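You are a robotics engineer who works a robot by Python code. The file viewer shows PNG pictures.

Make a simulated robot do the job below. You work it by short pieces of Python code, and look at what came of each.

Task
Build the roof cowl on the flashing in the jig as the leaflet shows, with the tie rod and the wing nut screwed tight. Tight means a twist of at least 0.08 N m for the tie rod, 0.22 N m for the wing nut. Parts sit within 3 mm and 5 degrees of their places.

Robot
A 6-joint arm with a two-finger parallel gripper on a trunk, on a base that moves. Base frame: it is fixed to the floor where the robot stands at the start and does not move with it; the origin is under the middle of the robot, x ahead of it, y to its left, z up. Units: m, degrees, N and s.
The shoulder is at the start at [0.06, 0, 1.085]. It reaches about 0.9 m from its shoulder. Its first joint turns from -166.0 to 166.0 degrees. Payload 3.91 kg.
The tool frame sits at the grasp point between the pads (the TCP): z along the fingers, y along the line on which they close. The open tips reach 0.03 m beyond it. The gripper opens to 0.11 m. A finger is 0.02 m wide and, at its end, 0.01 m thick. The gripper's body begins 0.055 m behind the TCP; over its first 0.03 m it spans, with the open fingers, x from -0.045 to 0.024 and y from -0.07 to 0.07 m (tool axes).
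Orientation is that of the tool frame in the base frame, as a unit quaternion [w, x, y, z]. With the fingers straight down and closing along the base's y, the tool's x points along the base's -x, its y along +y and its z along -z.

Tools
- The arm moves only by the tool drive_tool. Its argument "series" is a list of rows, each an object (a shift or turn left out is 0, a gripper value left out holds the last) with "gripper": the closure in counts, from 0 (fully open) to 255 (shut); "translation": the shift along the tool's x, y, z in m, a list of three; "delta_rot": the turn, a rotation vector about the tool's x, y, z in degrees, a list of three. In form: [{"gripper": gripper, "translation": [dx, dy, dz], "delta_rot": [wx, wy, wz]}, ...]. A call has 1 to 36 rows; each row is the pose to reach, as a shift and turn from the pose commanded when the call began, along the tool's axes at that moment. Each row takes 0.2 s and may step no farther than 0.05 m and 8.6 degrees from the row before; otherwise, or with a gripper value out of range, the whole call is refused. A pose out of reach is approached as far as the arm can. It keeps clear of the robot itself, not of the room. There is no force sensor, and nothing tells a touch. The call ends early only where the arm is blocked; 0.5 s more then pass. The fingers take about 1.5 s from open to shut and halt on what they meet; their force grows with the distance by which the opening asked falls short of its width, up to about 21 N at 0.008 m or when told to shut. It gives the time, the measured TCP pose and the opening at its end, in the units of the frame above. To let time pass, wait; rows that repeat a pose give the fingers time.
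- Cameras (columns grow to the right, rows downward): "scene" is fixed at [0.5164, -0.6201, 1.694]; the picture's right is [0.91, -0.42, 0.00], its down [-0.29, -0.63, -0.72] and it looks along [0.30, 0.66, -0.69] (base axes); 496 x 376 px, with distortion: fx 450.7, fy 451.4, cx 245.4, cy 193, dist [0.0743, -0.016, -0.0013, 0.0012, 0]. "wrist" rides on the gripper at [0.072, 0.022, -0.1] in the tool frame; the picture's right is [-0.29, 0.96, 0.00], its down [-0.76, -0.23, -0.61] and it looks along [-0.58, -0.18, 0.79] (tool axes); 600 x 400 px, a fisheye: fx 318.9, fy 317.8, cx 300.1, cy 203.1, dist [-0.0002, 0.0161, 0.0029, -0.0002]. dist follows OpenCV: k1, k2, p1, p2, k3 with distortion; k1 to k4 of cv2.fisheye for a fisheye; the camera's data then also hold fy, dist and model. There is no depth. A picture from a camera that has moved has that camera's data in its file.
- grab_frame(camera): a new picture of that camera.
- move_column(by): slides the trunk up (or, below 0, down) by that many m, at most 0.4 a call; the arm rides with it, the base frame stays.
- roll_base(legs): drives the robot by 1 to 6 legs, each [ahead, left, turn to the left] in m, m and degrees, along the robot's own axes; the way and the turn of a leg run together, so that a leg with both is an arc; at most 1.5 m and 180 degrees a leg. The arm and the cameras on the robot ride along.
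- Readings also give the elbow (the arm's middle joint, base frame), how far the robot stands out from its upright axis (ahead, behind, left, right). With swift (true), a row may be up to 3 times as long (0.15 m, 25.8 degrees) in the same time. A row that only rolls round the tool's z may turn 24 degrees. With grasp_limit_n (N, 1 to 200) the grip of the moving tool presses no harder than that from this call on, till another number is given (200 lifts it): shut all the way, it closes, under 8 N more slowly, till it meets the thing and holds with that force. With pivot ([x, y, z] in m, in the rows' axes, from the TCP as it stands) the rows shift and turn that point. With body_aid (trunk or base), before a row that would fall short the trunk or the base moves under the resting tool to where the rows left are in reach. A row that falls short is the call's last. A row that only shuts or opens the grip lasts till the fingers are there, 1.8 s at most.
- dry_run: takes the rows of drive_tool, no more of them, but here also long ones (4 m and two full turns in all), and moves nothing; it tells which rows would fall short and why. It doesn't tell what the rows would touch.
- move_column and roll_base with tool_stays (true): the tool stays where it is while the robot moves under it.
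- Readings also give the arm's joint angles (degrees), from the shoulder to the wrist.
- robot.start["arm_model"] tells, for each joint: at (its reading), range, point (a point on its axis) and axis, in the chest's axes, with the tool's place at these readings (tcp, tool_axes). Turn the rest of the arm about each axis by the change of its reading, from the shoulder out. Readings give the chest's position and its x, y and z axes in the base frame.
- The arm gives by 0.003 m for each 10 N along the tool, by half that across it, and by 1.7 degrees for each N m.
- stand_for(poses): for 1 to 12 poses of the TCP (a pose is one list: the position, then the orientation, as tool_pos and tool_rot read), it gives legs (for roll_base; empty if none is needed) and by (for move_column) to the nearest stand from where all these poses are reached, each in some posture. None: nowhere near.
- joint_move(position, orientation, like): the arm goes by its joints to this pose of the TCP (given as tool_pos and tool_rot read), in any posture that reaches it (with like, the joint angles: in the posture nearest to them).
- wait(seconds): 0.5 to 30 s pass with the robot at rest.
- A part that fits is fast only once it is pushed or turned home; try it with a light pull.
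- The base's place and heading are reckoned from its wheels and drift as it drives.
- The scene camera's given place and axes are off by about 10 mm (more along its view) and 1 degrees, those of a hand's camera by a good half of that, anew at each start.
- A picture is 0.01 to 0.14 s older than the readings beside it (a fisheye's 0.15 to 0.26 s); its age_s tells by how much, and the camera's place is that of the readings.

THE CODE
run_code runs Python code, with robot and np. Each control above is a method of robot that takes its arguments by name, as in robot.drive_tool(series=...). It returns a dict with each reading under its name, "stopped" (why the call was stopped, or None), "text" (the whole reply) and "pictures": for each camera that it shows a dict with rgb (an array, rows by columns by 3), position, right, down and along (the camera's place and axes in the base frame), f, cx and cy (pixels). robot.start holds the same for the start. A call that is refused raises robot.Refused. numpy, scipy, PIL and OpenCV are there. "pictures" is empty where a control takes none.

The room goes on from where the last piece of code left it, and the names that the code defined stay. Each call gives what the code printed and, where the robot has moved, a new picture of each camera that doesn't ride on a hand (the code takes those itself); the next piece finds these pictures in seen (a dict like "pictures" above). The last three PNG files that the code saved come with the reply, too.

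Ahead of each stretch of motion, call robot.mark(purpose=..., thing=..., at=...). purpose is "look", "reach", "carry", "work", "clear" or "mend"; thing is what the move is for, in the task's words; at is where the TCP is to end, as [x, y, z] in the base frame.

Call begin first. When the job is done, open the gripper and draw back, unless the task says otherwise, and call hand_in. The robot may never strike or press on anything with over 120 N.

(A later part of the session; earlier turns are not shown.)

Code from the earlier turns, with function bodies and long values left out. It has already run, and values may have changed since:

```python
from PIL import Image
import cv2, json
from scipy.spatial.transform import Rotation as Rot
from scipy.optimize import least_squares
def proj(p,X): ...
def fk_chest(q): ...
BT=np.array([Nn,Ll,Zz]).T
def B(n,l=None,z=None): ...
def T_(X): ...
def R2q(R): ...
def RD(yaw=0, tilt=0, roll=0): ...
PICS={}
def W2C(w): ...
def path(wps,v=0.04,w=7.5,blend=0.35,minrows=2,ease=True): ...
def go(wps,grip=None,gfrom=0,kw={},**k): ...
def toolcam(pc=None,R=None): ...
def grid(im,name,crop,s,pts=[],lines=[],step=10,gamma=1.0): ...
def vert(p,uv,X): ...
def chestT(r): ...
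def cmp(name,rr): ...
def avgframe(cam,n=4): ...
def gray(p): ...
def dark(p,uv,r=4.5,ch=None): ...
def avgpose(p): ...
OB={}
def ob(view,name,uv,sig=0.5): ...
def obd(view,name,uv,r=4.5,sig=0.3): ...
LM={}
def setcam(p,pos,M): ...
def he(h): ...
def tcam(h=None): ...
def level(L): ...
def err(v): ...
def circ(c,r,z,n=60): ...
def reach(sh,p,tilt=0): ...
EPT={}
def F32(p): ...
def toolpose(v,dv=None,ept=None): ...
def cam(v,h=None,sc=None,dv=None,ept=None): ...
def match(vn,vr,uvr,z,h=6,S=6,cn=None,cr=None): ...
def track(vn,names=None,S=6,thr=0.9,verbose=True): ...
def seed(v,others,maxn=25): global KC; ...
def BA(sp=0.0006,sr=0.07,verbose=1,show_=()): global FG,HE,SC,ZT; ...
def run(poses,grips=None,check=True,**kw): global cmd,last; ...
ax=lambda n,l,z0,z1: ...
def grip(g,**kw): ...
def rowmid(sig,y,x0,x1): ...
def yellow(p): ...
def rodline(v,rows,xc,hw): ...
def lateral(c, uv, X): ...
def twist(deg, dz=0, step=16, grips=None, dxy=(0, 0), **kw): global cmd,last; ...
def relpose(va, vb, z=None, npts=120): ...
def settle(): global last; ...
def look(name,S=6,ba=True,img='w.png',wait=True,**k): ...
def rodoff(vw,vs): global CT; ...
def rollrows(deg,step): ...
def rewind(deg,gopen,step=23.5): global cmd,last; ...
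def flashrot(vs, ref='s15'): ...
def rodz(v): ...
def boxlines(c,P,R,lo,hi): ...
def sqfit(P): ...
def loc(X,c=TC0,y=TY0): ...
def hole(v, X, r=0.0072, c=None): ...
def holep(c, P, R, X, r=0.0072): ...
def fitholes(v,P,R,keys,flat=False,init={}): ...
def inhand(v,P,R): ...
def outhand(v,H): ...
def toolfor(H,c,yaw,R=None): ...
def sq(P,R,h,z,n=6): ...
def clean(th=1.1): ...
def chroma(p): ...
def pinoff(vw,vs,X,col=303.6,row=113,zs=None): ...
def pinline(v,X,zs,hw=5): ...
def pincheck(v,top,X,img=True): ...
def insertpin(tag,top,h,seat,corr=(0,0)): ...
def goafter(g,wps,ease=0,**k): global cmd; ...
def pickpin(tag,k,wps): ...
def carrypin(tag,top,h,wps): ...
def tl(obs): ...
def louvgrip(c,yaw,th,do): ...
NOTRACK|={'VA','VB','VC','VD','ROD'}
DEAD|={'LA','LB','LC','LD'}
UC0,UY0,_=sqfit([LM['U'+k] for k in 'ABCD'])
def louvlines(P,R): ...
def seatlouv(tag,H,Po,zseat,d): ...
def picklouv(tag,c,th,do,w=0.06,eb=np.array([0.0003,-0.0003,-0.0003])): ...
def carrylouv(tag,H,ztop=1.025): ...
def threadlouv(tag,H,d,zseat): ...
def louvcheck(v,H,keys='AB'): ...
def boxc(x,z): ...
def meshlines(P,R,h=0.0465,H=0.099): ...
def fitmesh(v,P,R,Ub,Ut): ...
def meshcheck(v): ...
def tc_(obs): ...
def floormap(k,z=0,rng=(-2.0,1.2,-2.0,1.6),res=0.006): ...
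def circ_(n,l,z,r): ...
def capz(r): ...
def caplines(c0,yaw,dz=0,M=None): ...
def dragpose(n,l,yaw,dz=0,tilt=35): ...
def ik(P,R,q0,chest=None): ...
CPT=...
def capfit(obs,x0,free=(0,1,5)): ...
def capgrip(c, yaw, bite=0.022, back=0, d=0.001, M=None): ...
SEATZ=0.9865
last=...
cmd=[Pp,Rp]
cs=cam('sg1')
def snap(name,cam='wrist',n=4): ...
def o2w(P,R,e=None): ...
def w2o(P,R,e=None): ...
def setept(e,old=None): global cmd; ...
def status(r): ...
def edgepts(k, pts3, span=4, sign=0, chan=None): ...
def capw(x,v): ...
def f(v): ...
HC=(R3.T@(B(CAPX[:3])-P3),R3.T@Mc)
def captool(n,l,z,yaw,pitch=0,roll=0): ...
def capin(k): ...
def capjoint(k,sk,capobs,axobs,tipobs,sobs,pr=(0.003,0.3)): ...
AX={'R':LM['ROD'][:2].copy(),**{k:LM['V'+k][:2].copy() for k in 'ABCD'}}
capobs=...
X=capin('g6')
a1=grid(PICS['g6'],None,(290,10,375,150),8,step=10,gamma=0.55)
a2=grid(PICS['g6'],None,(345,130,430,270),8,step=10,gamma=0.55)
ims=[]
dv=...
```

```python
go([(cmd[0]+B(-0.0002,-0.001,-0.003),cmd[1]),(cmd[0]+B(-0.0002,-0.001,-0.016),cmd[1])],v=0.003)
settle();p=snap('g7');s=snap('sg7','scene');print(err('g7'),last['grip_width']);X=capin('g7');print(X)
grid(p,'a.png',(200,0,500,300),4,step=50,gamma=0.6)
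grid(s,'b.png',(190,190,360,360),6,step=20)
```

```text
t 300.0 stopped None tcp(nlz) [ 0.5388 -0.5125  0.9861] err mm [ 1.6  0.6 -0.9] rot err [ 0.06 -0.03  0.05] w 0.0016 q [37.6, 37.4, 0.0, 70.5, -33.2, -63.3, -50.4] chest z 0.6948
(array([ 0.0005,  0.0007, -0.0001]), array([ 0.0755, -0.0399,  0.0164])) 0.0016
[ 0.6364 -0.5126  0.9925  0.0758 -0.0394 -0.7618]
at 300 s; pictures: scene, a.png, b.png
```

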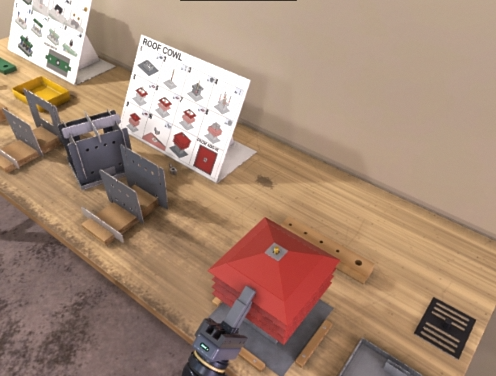

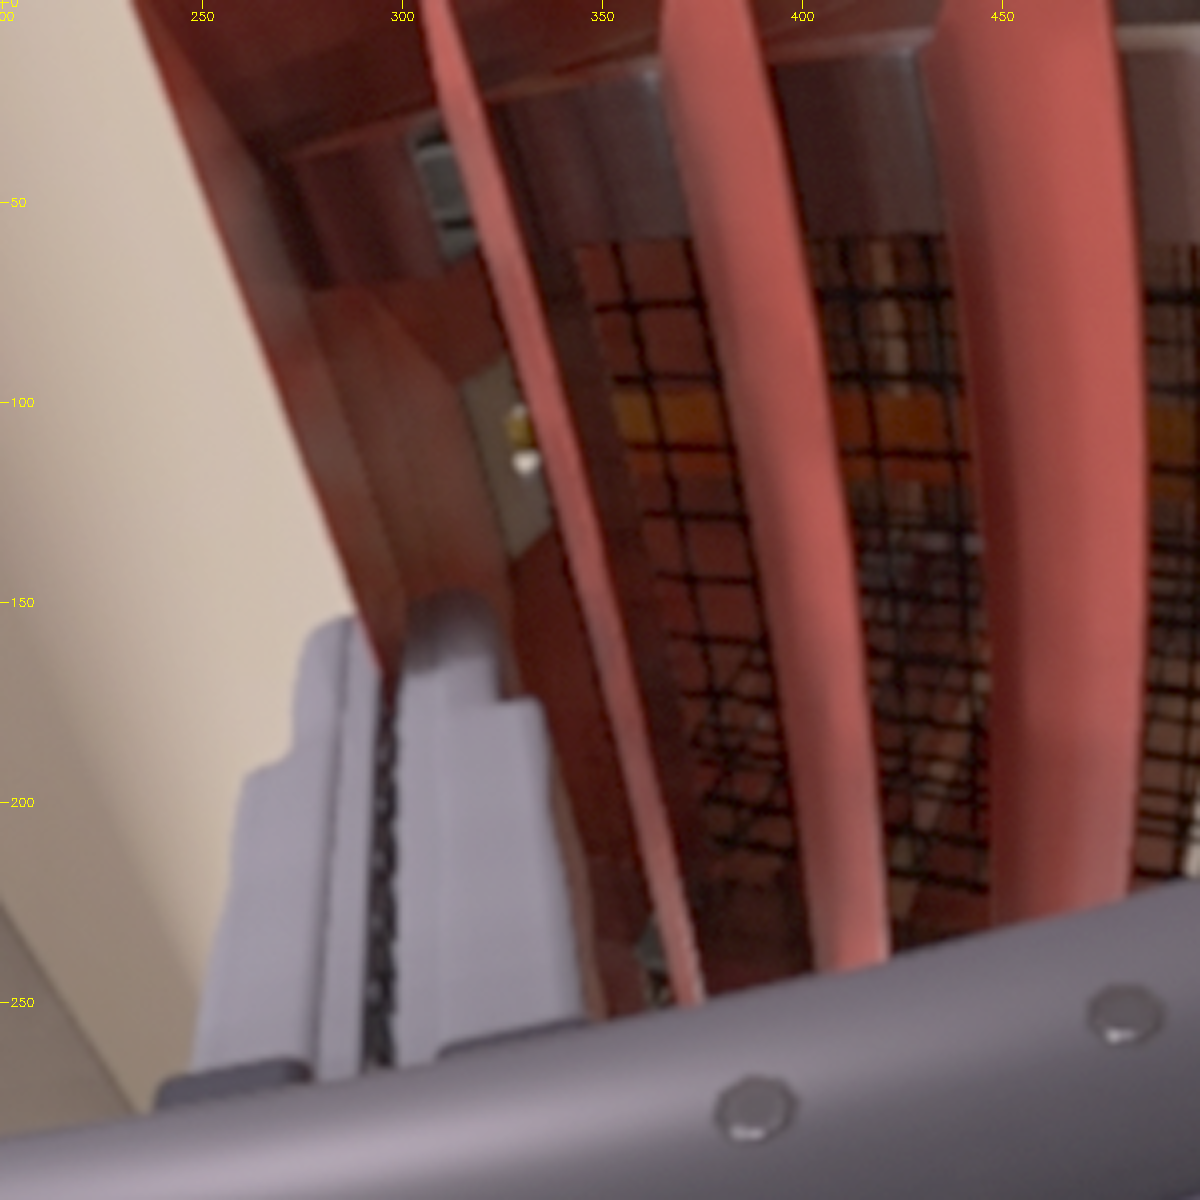

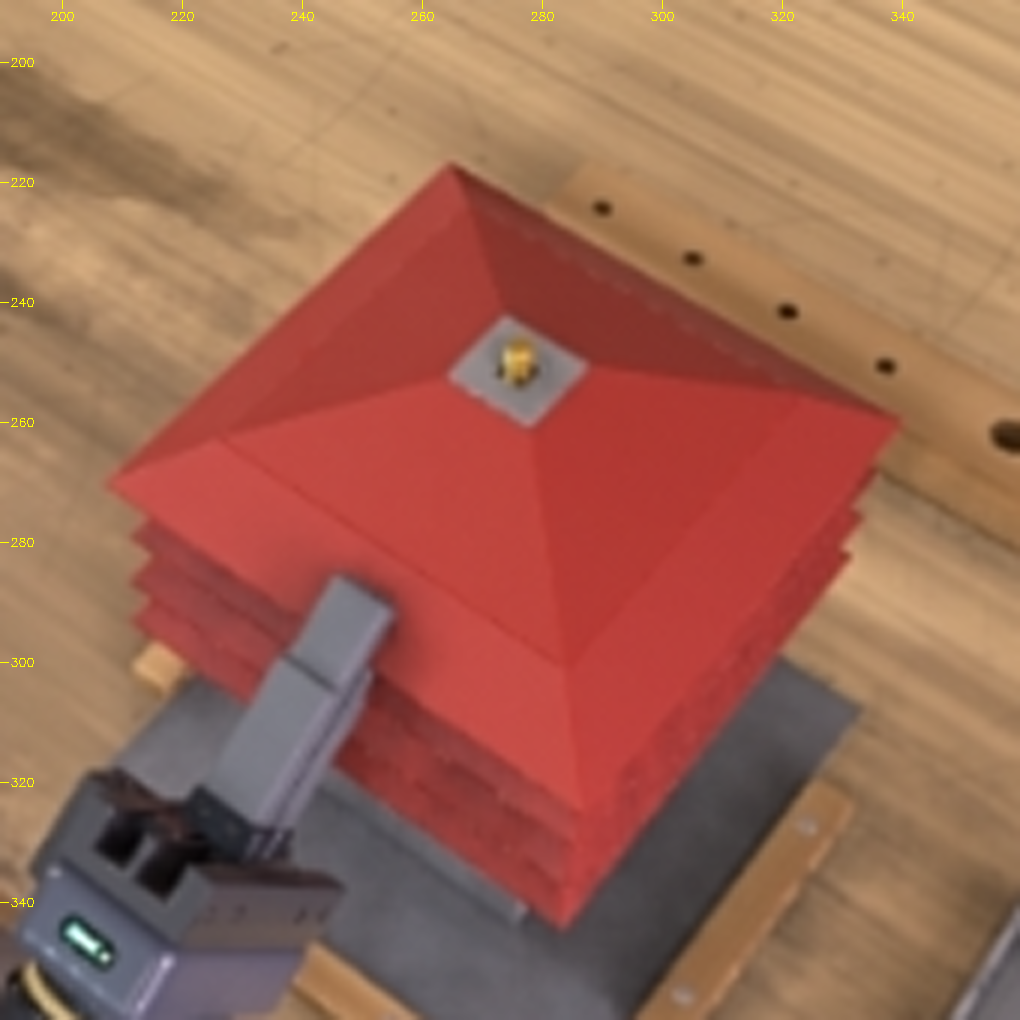

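```python
ps=path([(cmd[0]+B(0,0,-0.0043),cmd[1])],v=0.003)
run(ps)
p=snap('g8');print(err('g8'))
back=cmd[0]-0.06*cmd[1][:,2]
robot.mark(purpose='clear',thing='cap',at=[float(v) for v in back])
grip(W2C(0.007))
settle();p=snap('g9');s=snap('sg9','scene');print(err('g9'),last['grip_width']);X=capin('g9');print(X)
Image.fromarray(np.hstack([grid(PICS[k],None,(230,0,430,280),4,step=50,gamma=0.6) for k in ('g8','g9')])).save('a.png')
grid(s,'b.png',(190,190,360,360),6,step=20,lines=[proj(cs,l) for l in caplines(UC0,UY0,SEATZ-0.823)])
```

```text
t 301.3 stopped None tcp(nlz) [ 0.5375 -0.5119  0.9823] err mm [ 0.3  1.1 -0.4] rot err [ 0.06 -0.03  0.05] w 0.0016 q [37.6, 37.7, 0.0, 70.8, -33.1, -63.7, -50.6] chest z 0.6948
(array([0.0008, 0.0008, 0.0004]), array([ 0.0927, -0.017 ,  0.075 ]))
t 302.6 stopped None tcp(nlz) [ 0.5364 -0.5131  0.9828] err mm [-0.9 -0.1  0.1] rot err [-0.02  0.1   0.02] w 0.007 q [37.6, 37.6, 0.0, 70.9, -33.2, -63.7, -50.7] chest z 0.6948
(array([-0.0005,  0.0001,  0.0003]), array([0.009 , 0.0772, 0.0946])) 0.007
[ 0.6355 -0.5131  0.9883  0.0084  0.0773 -0.6836]
at 303 s; pictures: scene, a.png, b.png
```

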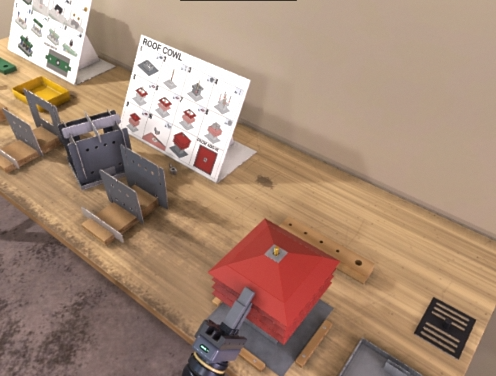

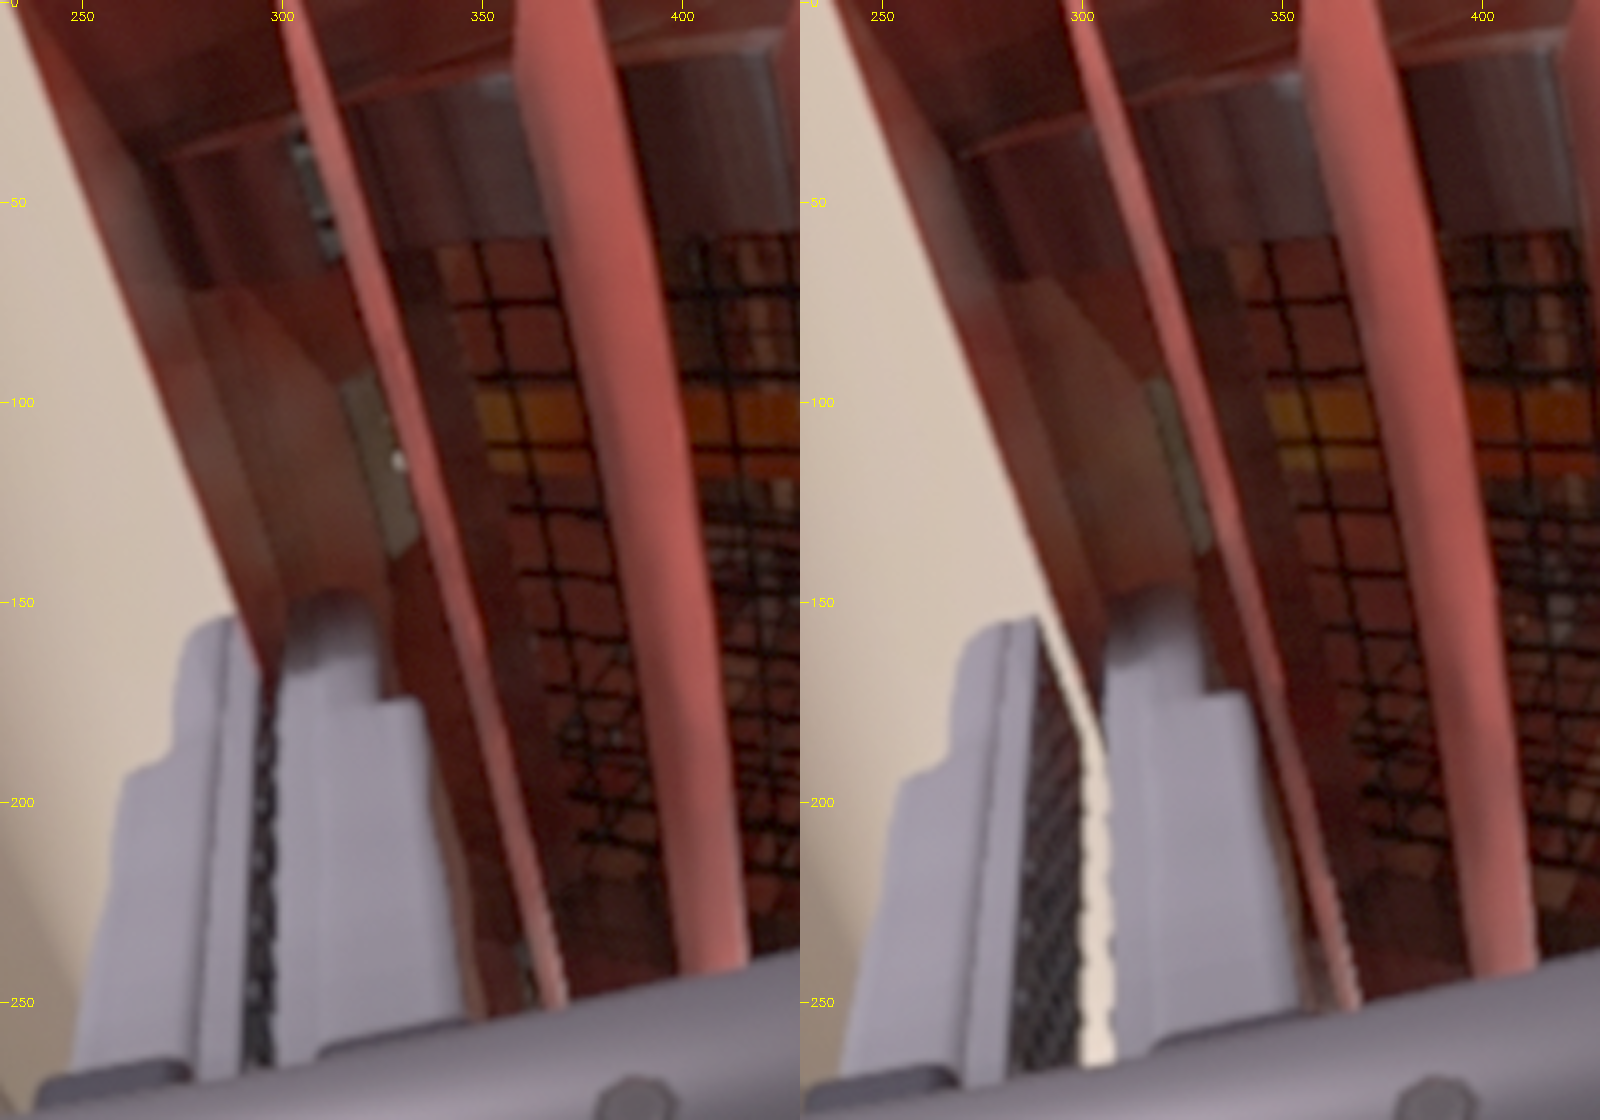

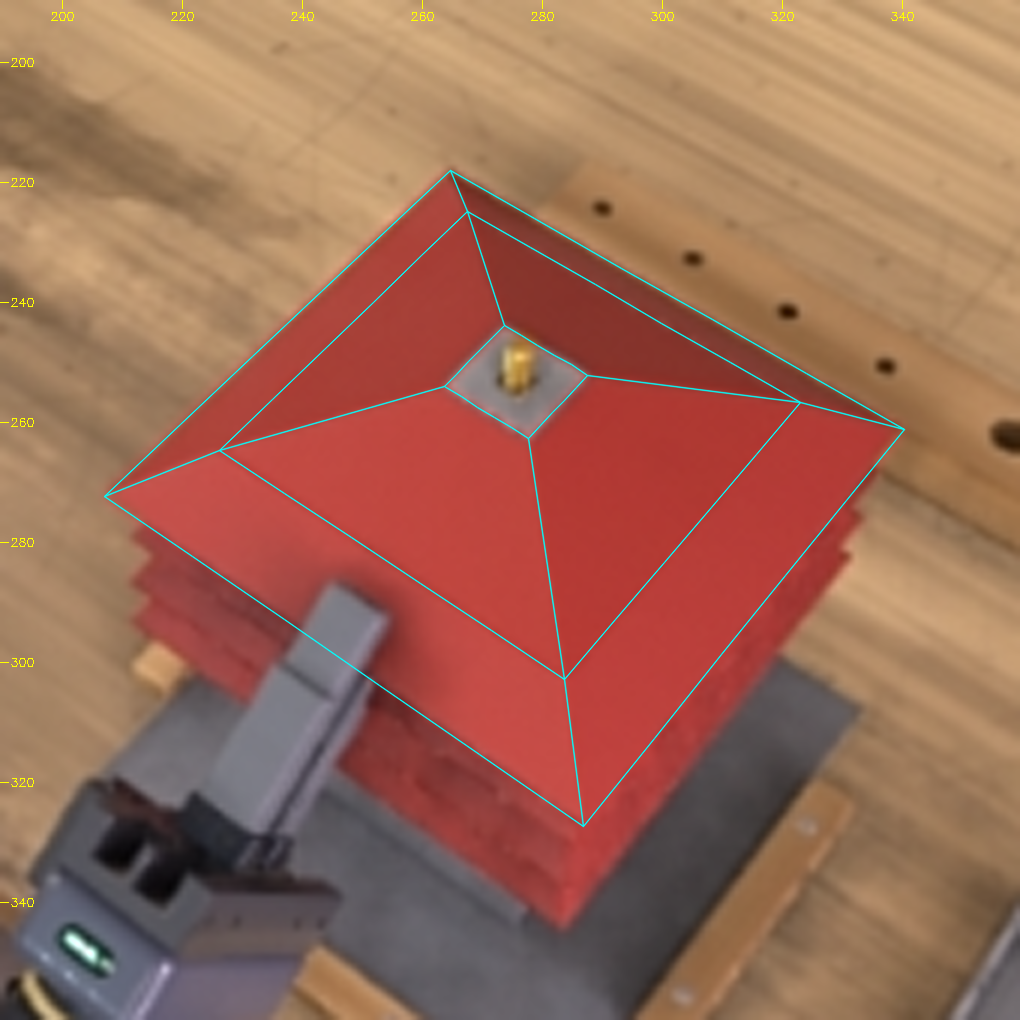

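```python
R_=cmd[1]
go([(cmd[0]-0.012*R_[:,2]+0.0007*R_[:,1],R_),(cmd[0]-0.06*R_[:,2]+0.0007*R_[:,1],R_)],v=0.012)
settle();p=snap('g10');s=snap('sg10','scene');print(err('g10'))
c=cam('g10',dv=np.r_[B(dv[:3]),B(np.radians(dv[3:]))])
def sqline(h,z): return np.array([capw(np.r_[UC0[0],UC0[1],z,0,0,UY0],(-h,t*h,0)) for t in np.linspace(-1,1,20)])
grid(p,'a.png',(180,0,520,300),3.5,step=50,gamma=0.7,lines=[proj(c,sqline(0.092,SEATZ))]+[proj(c,sqline(0.088,0.9645-0.024*i)) for i in range(3)])
grid(s,'b.png',(190,190,360,360),6,step=20,lines=[proj(cs,l) for l in caplines(UC0,UY0,SEATZ-0.823)])
ims=[]
for k in PICS:
    if PICS[k]['model']!='fisheye' or PICS[k]['ep']==2: continue
    cc=cam(k);q=proj(cc,B(LM['NUT']));d=np.linalg.norm(cc['position']-B(LM['NUT']))
    if 10<q[0]<590 and 8<q[1]<390 and k not in('c0',): ims.append((d,k,q))
ims.sort(key=lambda a:a[0]);print([(round(d,2),k,q.round()) for d,k,q in ims[:24]])
```

```text
t 304.9 stopped None tcp(nlz) [ 0.4887 -0.5128  0.9468] err mm [ 0.3 -0.4 -1.1] rot err [-0.02  0.1   0.02] w 0.007 q [41.2, 35.0, 0.0, 82.1, -33.8, -72.7, -52.8] chest z 0.6948
(array([-0.0003, -0.0003, -0.0009]), array([0.0349, 0.0462, 0.0474]))
[(np.float64(0.43), 'leaf', array([265.,  12.])), (np.float64(0.46), 'm2', array([253., 344.])), (np.float64(0.48), 'm1', array([251., 321.])), (np.float64(0.55), 'v1', array([521.,  76.])), (np.float64(0.62), 'w1', array([575., 201.])), (np.float64(0.65), 'v14', array([ 46., 269.])), (np.float64(0.65), 'v13', array([ 47., 266.])), (np.float64(0.66), 'v9', array([ 58., 274.])), (np.float64(0.66), 'v8', array([ 60., 273.])), (np.float64(0.67), 'v22', array([160., 339.])), (np.float64(0.67), 'v20', array([159., 338.])), (np.float64(0.67), 'v18', array([160., 338.])), (np.float64(0.67), 'v16', array([160., 338.])),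 (np.float64(0.69), 'v7', array([473., 308.]))]
at 305 s; pictures: scene, a.png, b.png
```

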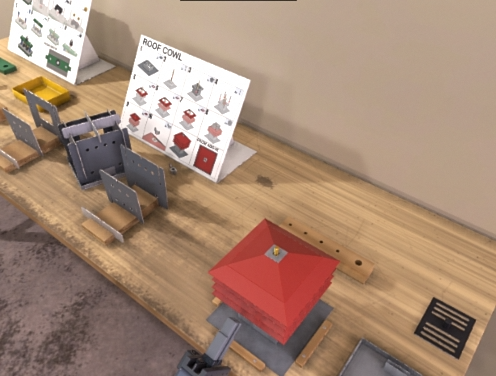

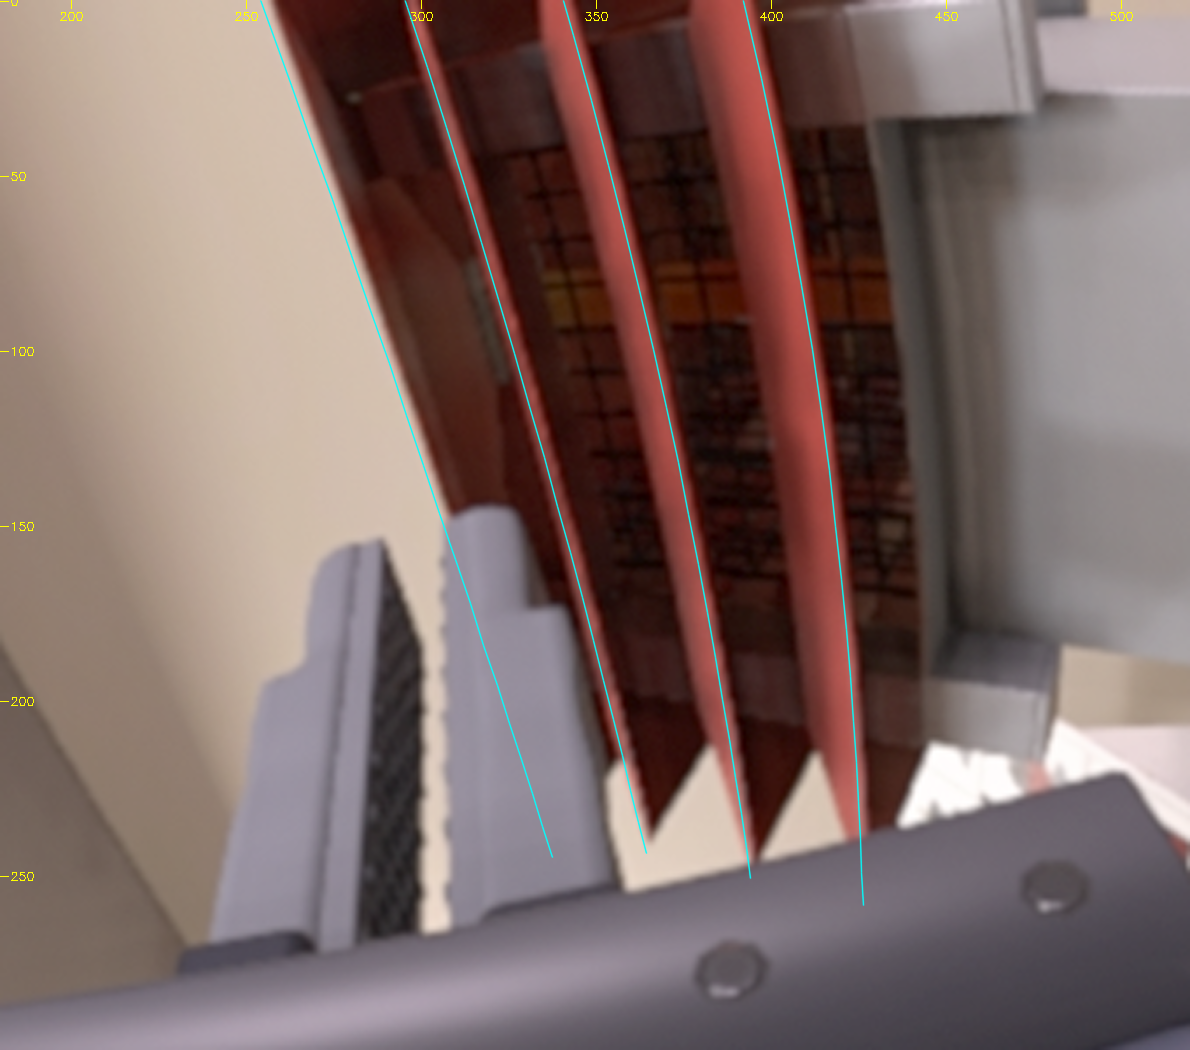

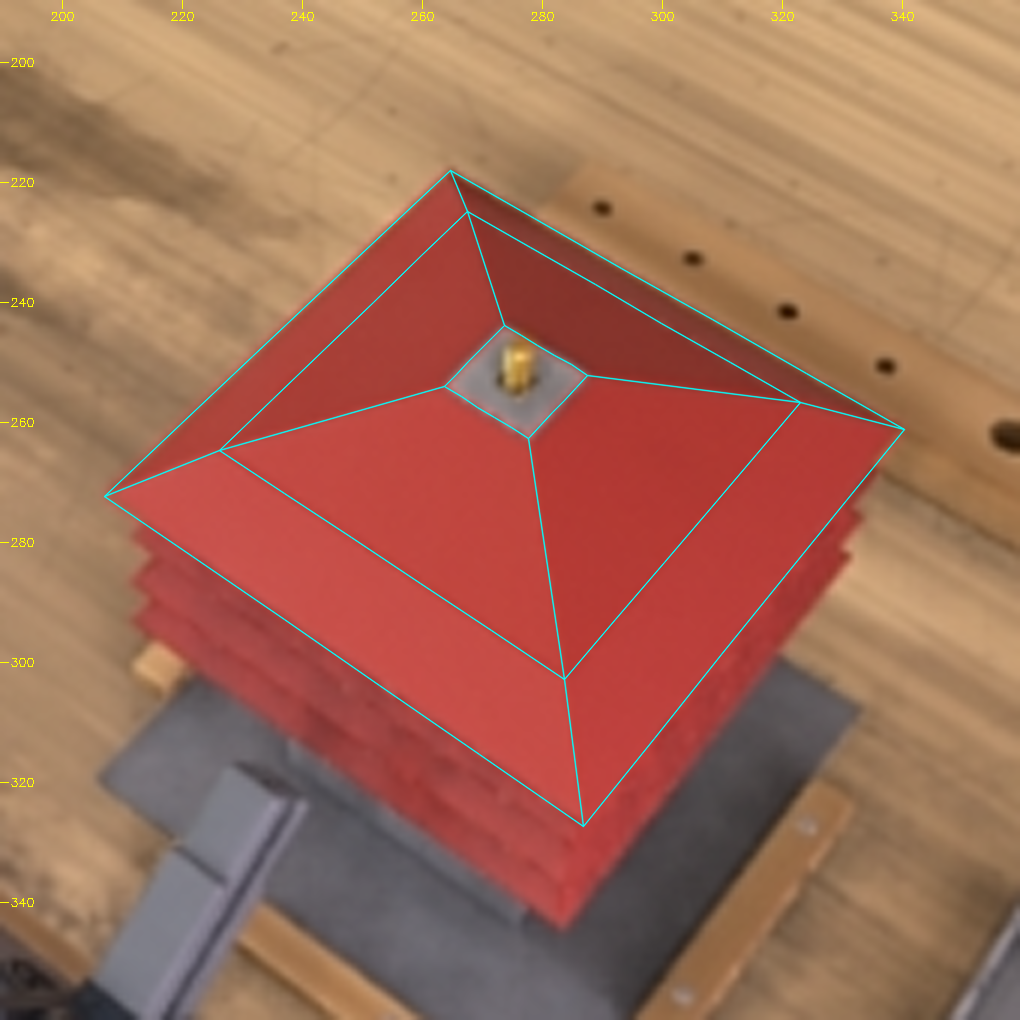

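```python
ims=[]
for k in ('leaf','v1','w1','v8','sg10'):
    cc=cam(k);q=proj(cc,B(LM['NUT']));x_,y_=int(round(q[0])),int(round(q[1]))
    a=grid(PICS[k],None,(x_-20,y_-20,x_+20,y_+20),9,step=10,gamma=0.8)
    b=np.zeros((360,360,3),np.uint8);b[:a.shape[0],:a.shape[1]]=a;ims.append(b)
Image.fromarray(np.hstack(ims)).save('a.png')
Image.fromarray(np.hstack([grid(PICS['leaf'],None,(160,25,400,115),6,step=50)[::-1,::-1]])).save('b.png')
def topmap(k,z,rng,res):
    c=cam(k);ns=np.arange(rng[1],rng[0],-res);ls=np.arange(rng[3],rng[2],-res)
    N,L_=np.meshgrid(ns,ls,indexing='ij');X=np.c_[N.ravel(),L_.ravel(),np.full(N.size,z)]@BT.T
    q=np.array(proj(c,X)).reshape(N.shape+(2,)).astype(np.float32)
    return cv2.remap(PICS[k]['rgb'],q[...,0],q[...,1],cv2.INTER_CUBIC)
Image.fromarray(np.hstack([topmap(k,0.826,(0.70,0.95,-0.14,0.11),0.0005) for k in ('leaf','v1','sg10')])).save('c.png')
print({k:LM[k].round(4) for k in ('LFR','NUT','ST','RT','RH')})
```

```text
{'LFR': array([ 0.887 , -0.1451,  0.8261]), 'NUT': array([ 0.8486, -0.0147,  0.8333]), 'ST': array([ 0.6387, -0.5143,  0.8593]), 'RT': array([ 0.8576, -0.6062,  1.0155]), 'RH': array([ 0.857 , -0.6063,  0.8552])}
at 305 s; pictures: a.png, b.png, c.png
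```

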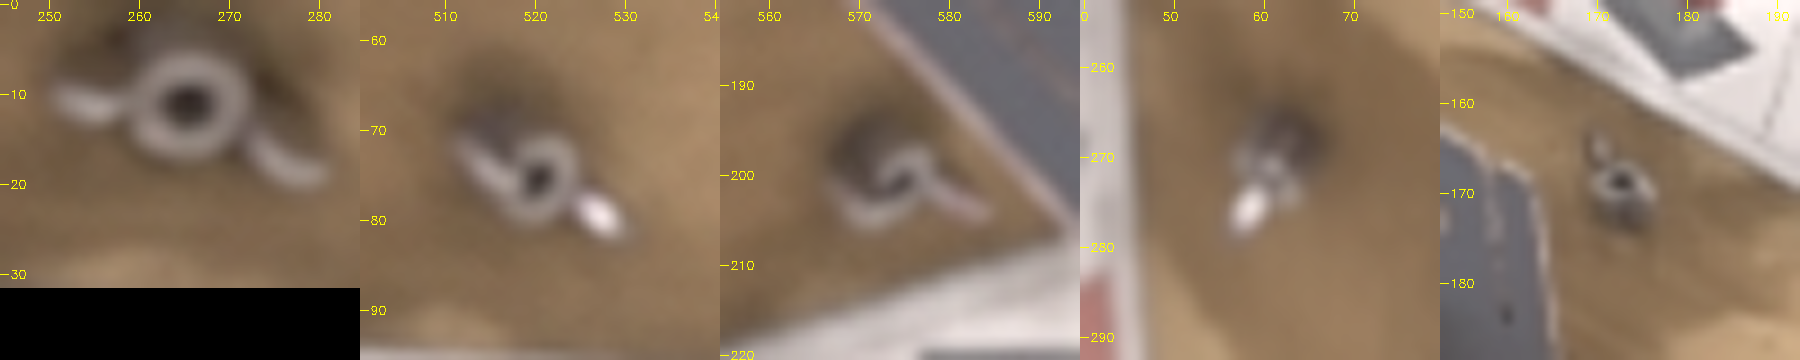

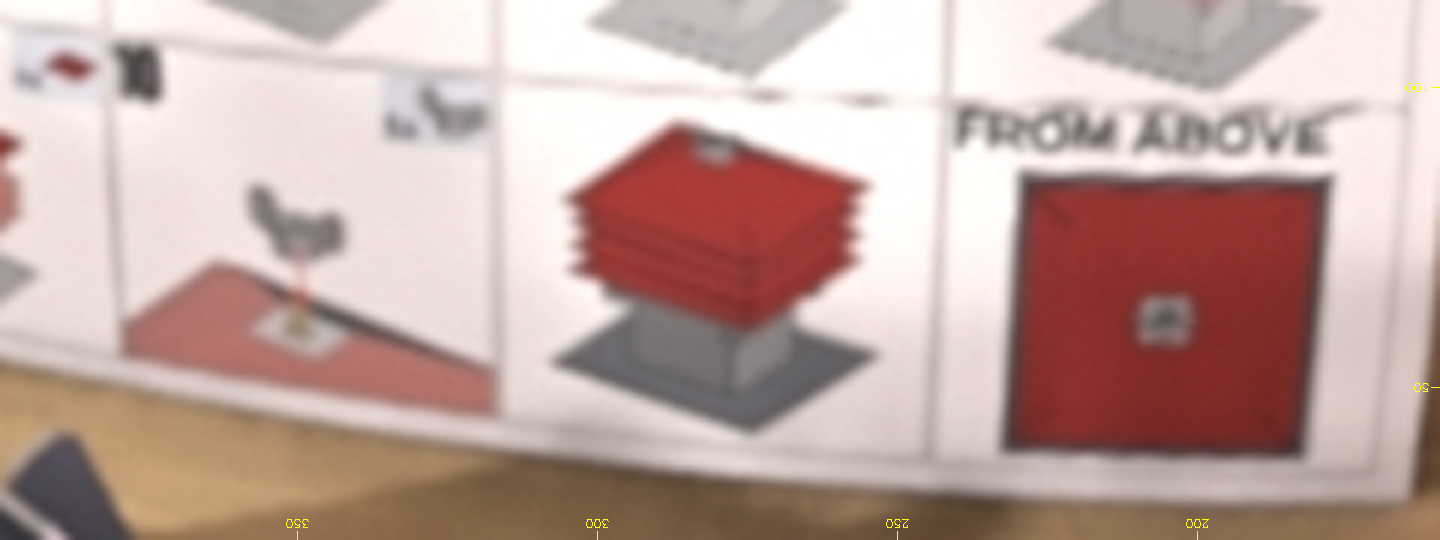

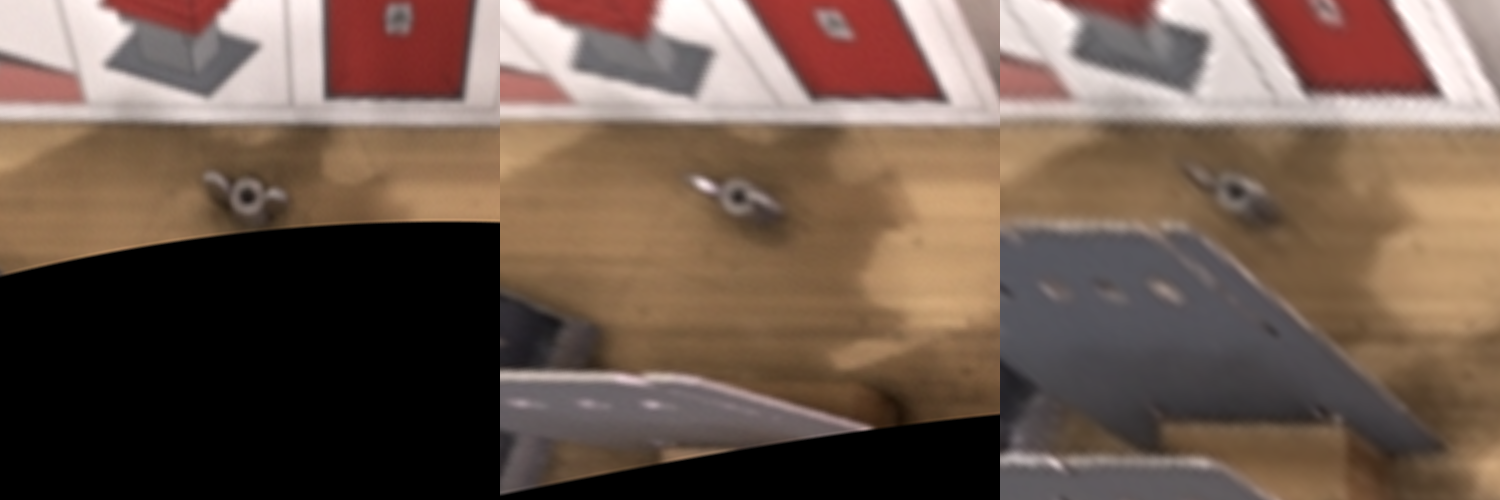

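```python
NUT=LM['NUT'].copy();NY=78
robot.mark(purpose='reach',thing='wing nut',at=[float(v) for v in B(NUT[0],NUT[1],0.852)])
last=robot.move_column(by=0.31);print(last['text'])
q0=np.array(last['joint angles']);cp=np.array(last['chest position']);ca=np.array(last['chest axes']).T
Pp,Rp=B(0.46,-0.04,1.06),RD(NY)
q1,e=ik(Pp,Rp,[-15,30,0,70,0,80,-60]);print(q1.round(1),e)
for t in np.linspace(0,1,11):
    T=fk_chest(q0+(q1-q0)*t);P=cp+ca@T[:3,3];R=ca@T[:3,:3];print(round(t,1),T_(P),'tip',T_(P+0.03*R[:,2]),'cam',T_(P+R@np.array([0.076,0.023,-0.105])))
ch=(B(0.19,-0.23,cp[2]),ca)
for P,R in ((B(NUT[0],NUT[1],1.0),RD(NY)),(B(NUT[0],NUT[1],0.852),RD(NY)),(B(0.639,-0.514,1.10),RD(130)),(B(0.639,-0.514,1.06),RD(130)),(B(0.639,-0.514,1.06),RD(-50))):
    print(ik(P,R,q1,ch)[0].round(0))
```

```text
t: 309.8
tool_pos: [0.671, -0.2318, 1.257]
tool_rot: [0.753, -0.394, 0.245, -0.466]
grip_width: 0.007
joint angles: [41.2, 34.9, 0.0, 82.0, -33.8, -72.5, -52.7]
elbow: [0.2429, -0.2381, 1.3186]
trunk travel left (down, up): [-0.445, 0.145]
robot x, y, heading: [0.0106, -0.2179, 27.2]
stands out: [0.615, 0.296, 0.296, 0.41]
chest position: [0.0108, -0.2223, 1.0029]
chest axes: [[0.8882, 0.4594, -0.0006], [-0.4594, 0.8882, 0.0003], [0.0007, 0.0, 1.0]]
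[-18.3  35.3   0.   58.5  -0.   86.2 -59.7] 2.220446049250313e-13
0.0 [ 0.4884 -0.5155  1.2566] tip [ 0.5131 -0.516   1.2738] cam [ 0.4141 -0.5901  1.1777]
0.1 [ 0.5401 -0.5024  1.2385] tip [ 0.5671 -0.5059  1.2513] cam [ 0.4495 -0.5644  1.1659]
0.2 [ 0.583  -0.4794  1.2144] tip [ 0.6115 -0.4851  1.2219] cam [ 0.4782 -0.5302  1.1532]
0.3 [ 0.6155 -0.4456  1.1858] tip [ 0.6446 -0.4527  1.1874] cam [ 0.4994 -0.4883  1.1408]
0.4 [ 0.6359 -0.4012  1.1546] tip [ 0.6646 -0.4085  1.1499] cam [ 0.5124 -0.4394  1.1301]
0.5 [ 0.6427 -0.3473  1.1234] tip [ 0.6697 -0.3539  1.1122] cam [ 0.5166 -0.3853  1.1224]
0.6 [ 0.6345 -0.286   1.0949] tip [ 0.6585 -0.2911  1.0777] cam [ 0.512  -0.3278  1.1191]
0.7 [ 0.6109 -0.2206  1.072 ] tip [ 0.6305 -0.2237  1.0495] cam [ 0.4989 -0.2692  1.1211]
0.8 [ 0.5725 -0.1549  1.0572] tip [ 0.5864 -0.1563  1.0307] cam [ 0.4783 -0.212   1.1294]
0.9 [ 0.5211 -0.0934  1.0528] tip [ 0.5283 -0.0935  1.0237] cam [ 0.4518 -0.1583  1.144 ]
1.0 [ 0.46 -0.04  1.06] tip [ 0.46 -0.04  1.03] cam [ 0.4217 -0.1096  1.165 ]
[-20.  60.   0.  26.  -0.  94. -58.]
[-20.  66.   0.  39.  -0.  74. -58.]
[  36.   28.    0.   62.   -0.   90. -166.]
[  36.   29.    0.   68.   -0.   83. -166.]
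[36. 29.  0. 68. -0. 83. 14.]
at 310 s; pictures: scene
```

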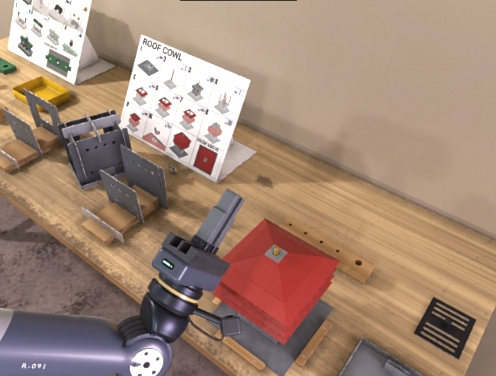

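```python
Pp=B(0.46,-0.04,1.08);q1,e=ik(Pp,Rp,q1)
last=robot.joint_move(position=[float(v) for v in Pp],orientation=[float(v) for v in R2q(Rp)],like=[float(v) for v in q1]);print(last['text'])
cp=np.array(last['chest position']);d=ca.T@(B(0.20,-0.23,0)-cp);print(d)
last=robot.roll_base(legs=[[float(d[0]),float(d[1]),0]]);print(last['text'])
settle();CUR=3;EPT[3]=EPT[2].copy()
p=snap('n0');cmd=list(toolpose('n0'));p['cmd']=tuple(cmd);s=snap('sn0','scene');print(T_(cmd[0]))
c=cam('n0')
grid(p,'a.png',(0,0,600,400),2,step=50,pts=[proj(c,B(LM[k])) for k in LM if k not in DEAD and np.dot(B(LM[k])-c['position'],c['along'])>0])
```

```text
t: 314.8
tool_pos: [0.4263, 0.1767, 1.0799]
tool_rot: [0.0, 0.795, -0.607, 0.0]
grip_width: 0.007
joint angles: [-18.1, 34.7, 0.0, 56.1, 0.0, 89.2, -59.8]
elbow: [0.1891, -0.0654, 1.3216]
trunk travel left (down, up): [-0.445, 0.145]
robot x, y, heading: [0.0106, -0.2179, 27.2]
stands out: [0.613, 0.296, 0.296, 0.296]
chest position: [0.011, -0.2209, 1.0041]
chest axes: [[0.8882, 0.4594, -0.0008], [-0.4594, 0.8882, -0.0008], [0.0004, 0.0011, 1.0]]
[ 0.2925 -0.0289 -1.0039]
t: 316.8
tool_pos: [0.6913, 0.2853, 1.0808]
tool_rot: [-0.001, 0.796, -0.606, 0.0]
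grip_width: 0.007
joint angles: [-18.2, 34.5, 0.0, 56.2, 0.0, 89.2, -59.7]
elbow: [0.4574, 0.0458, 1.3236]
trunk travel left (down, up): [-0.444, 0.146]
robot x, y, heading: [0.2785, -0.1156, 28.0]
stands out: [0.612, 0.296, 0.296, 0.296]
chest position: [0.2782, -0.1149, 1.0039]
chest axes: [[0.8858, 0.4641, -0.0006], [-0.4641, 0.8858, -0.0008], [0.0001, 0.001, 1.0]]
[ 0.7435 -0.0611  1.0809]
at 317 s; pictures: scene, a.png
```

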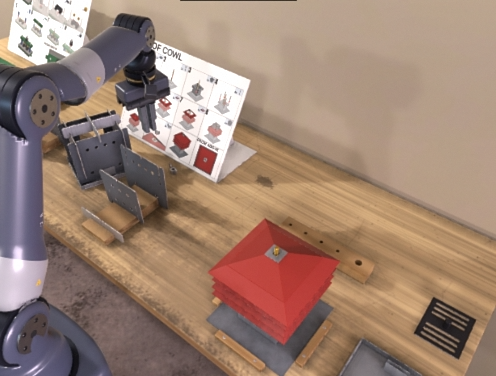

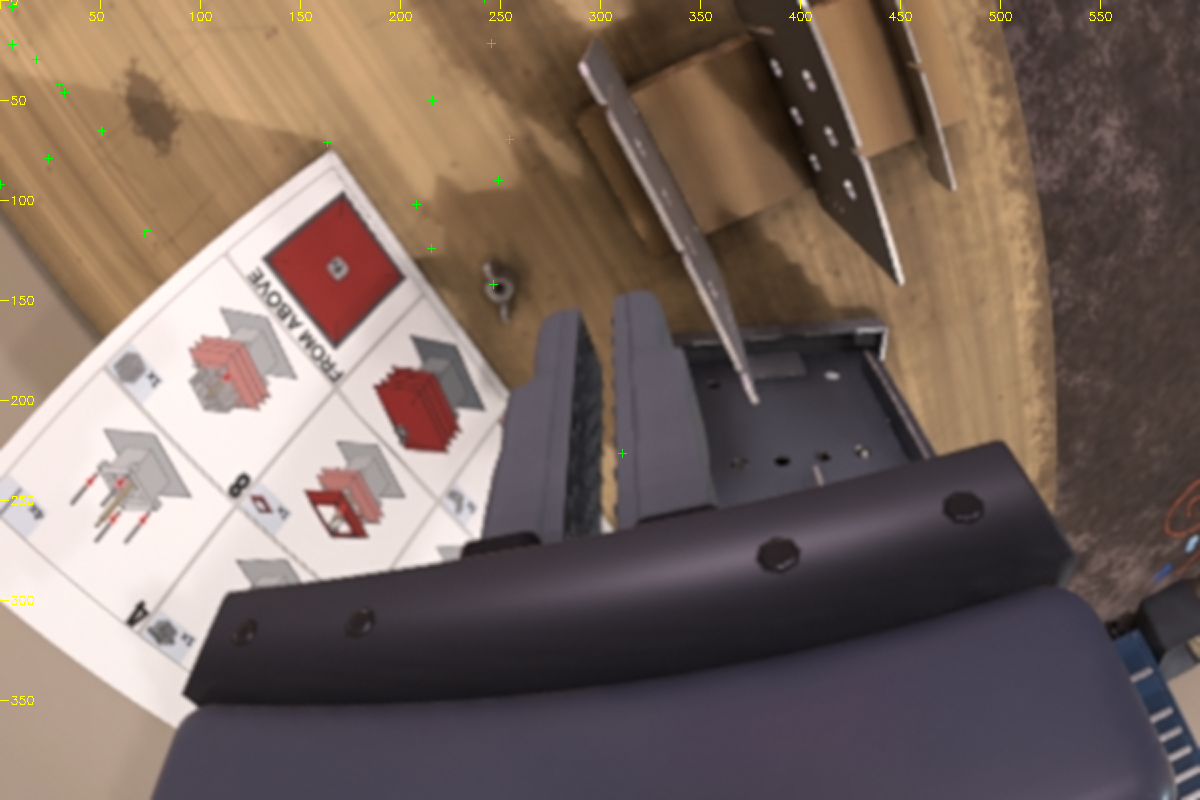

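```python
def BAe(**k):
    old=EPT[CUR].copy();r=BA(**k);new=EPT[CUR].copy();setept(new,old);return r
c=cam('n0');print(proj(c,B(LM['NUT'])),proj(c,B(LM['LFR'])))
NOTRACK.add('NUT') if isinstance(NOTRACK,set) else NOTRACK.append('NUT')
out=track('n0',S=8,thr=0.85)
print({k:np.round(v[3],1) for k,v in out.items()})
a=grid(PICS['n0'],None,(228,124,270,166),16,step=5,gamma=0.8);b=grid(PICS['n0'],None,(145,55,187,97),16,step=5,gamma=1.3,pts=[proj(c,B(LM['LFR']))])
cl=cam('leaf');q=proj(cl,B(LM['LFR']));d=grid(PICS['leaf'],None,(int(q[0])-21,int(q[1])-21,int(q[0])+21,int(q[1])+21),16,step=5,gamma=1.3,pts=[q])
Image.fromarray(np.hstack([a,b,d])).save('a.png')
print({v:OB[(v,n)] for v,n in OB if n=='NUT'})
```

```text
[246.1555 141.5394] [163.4578  70.7708]
n0 tracked 11 ['LFR'] [2.25   2.8638]
{'LFR': array([3.1, 2.9]), 'k20': array([2.5, 2.9]), 'k24': array([0.6, 1.4]), 'k25': array([2.9, 3.8]), 'k26': array([2.2, 2.3]), 'k31': array([2.9, 2.9]), 'k33': array([2.6, 2.8]), 'k37': array([2. , 3.1]), 'k40': array([2., 3.]), 'k56': array([0.8, 1.7]), 'k77': array([2. , 3.2])}
{'s0': (array([172.6667, 169.    ]), 0.6), 'v1': (array([520.75,  75.75]), 0.7), 'leaf': (array([265.25,  11.75]), 0.8)}
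at 317 s; pictures: none, as the robot has not moved
```

View a.png

```text
The path a.png is not an absolute path, it should start with `/`. Maybe you meant /a.png?
```

```python
ob('n0','NUT',(248.7,144.3),0.6)
BAe(verbose=1,show_=('n0',),sr=0.12);print(T_(cmd[0]),LM['NUT'],err('n0'))
c=cam('n0')
a=grid(PICS['n0'],None,(228,124,270,166),16,step=5,gamma=0.8,pts=[proj(c,B(LM['NUT']))]);Image.fromarray(np.hstack([a,cv2.resize(topmap('n0',0.842,(0.82,0.88,-0.045,0.015),0.0001),(672,672))])).save('d.png')
```

```text
HE mm [ 4.42  0.99 -6.1 ] deg [0.32 0.67 0.09] +- [0.12 0.09 0.4 ] [0.02 0.02 0.03] ZT 0.8199 0.0004 EPT {0: array([0.0004, 0.0004, 0.0003]), 2: array([-0.0026,  0.003 ,  0.0058]), 3: array([-0.0007, -0.0011,  0.0015])} FG [0.0098 0.0291 0.0011]
n0 12 rms 0.62 (array([-0. , -0. , -0.2]), array([0.07, 0.04, 0.  ])) [('k24', array([1.5, 1.7]))]
[ 0.745  -0.0658  1.0809] [ 0.8492 -0.0146  0.8329] (array([-0.    , -0.    , -0.0002]), array([0.0673, 0.0436, 0.0026]))
at 317 s; pictures: d.png
```

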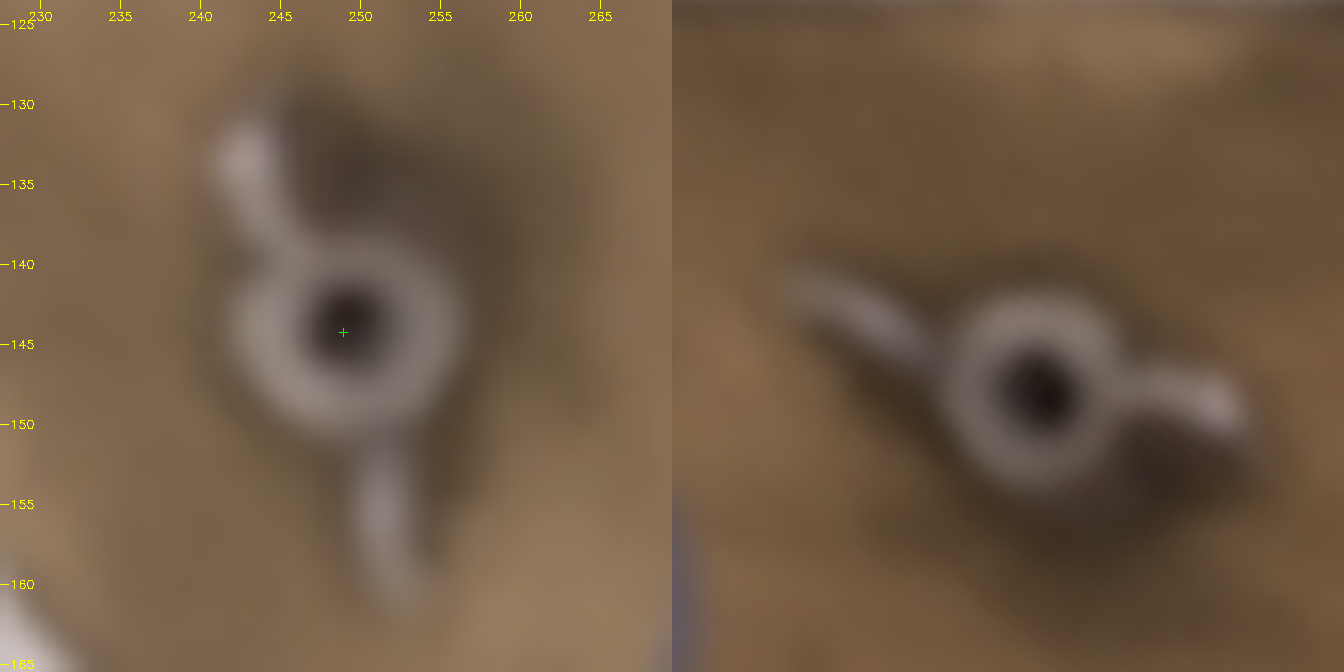

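```python
NY=74;NUT=LM['NUT'].copy()
go([(B(0.843,-0.018,1.03),RD(NY+1)),(B(NUT[0],NUT[1],0.885),RD(NY))],grip=W2C(0.032),v=0.035,blend=0.4)
settle();p=snap('n1');s=snap('sn1','scene');track('n1');BAe(verbose=0,show_=('n1',),sr=0.12);print(err('n1'),T_(toolpose('n1')[0]))
c=cam('n1');q=proj(c,B(NUT))
grid(p,'a.png',(0,0,600,400),2,step=50,pts=[q]);grid(p,'b.png',(q[0]-60,q[1]-60,q[0]+60,q[1]+60),8,step=10,pts=[q],gamma=0.7)
```

```text
t 319.8 stopped None tcp(nlz) [ 0.8486 -0.0146  0.886 ] err mm [-0.6 -0.   1. ] rot err [ 0.26 -0.01 -0.03] w 0.0317 q [-19.5, 62.9, 0.0, 39.9, 0.2, 77.0, -54.1] chest z 1.0039
n1 tracked 0 [] 
(array([-0.0013, -0.0008,  0.0005]), array([ 0.2235, -0.0151, -0.0353])) [ 0.8479 -0.0153  0.8855]
at 320 s; pictures: scene, a.png, b.png
```

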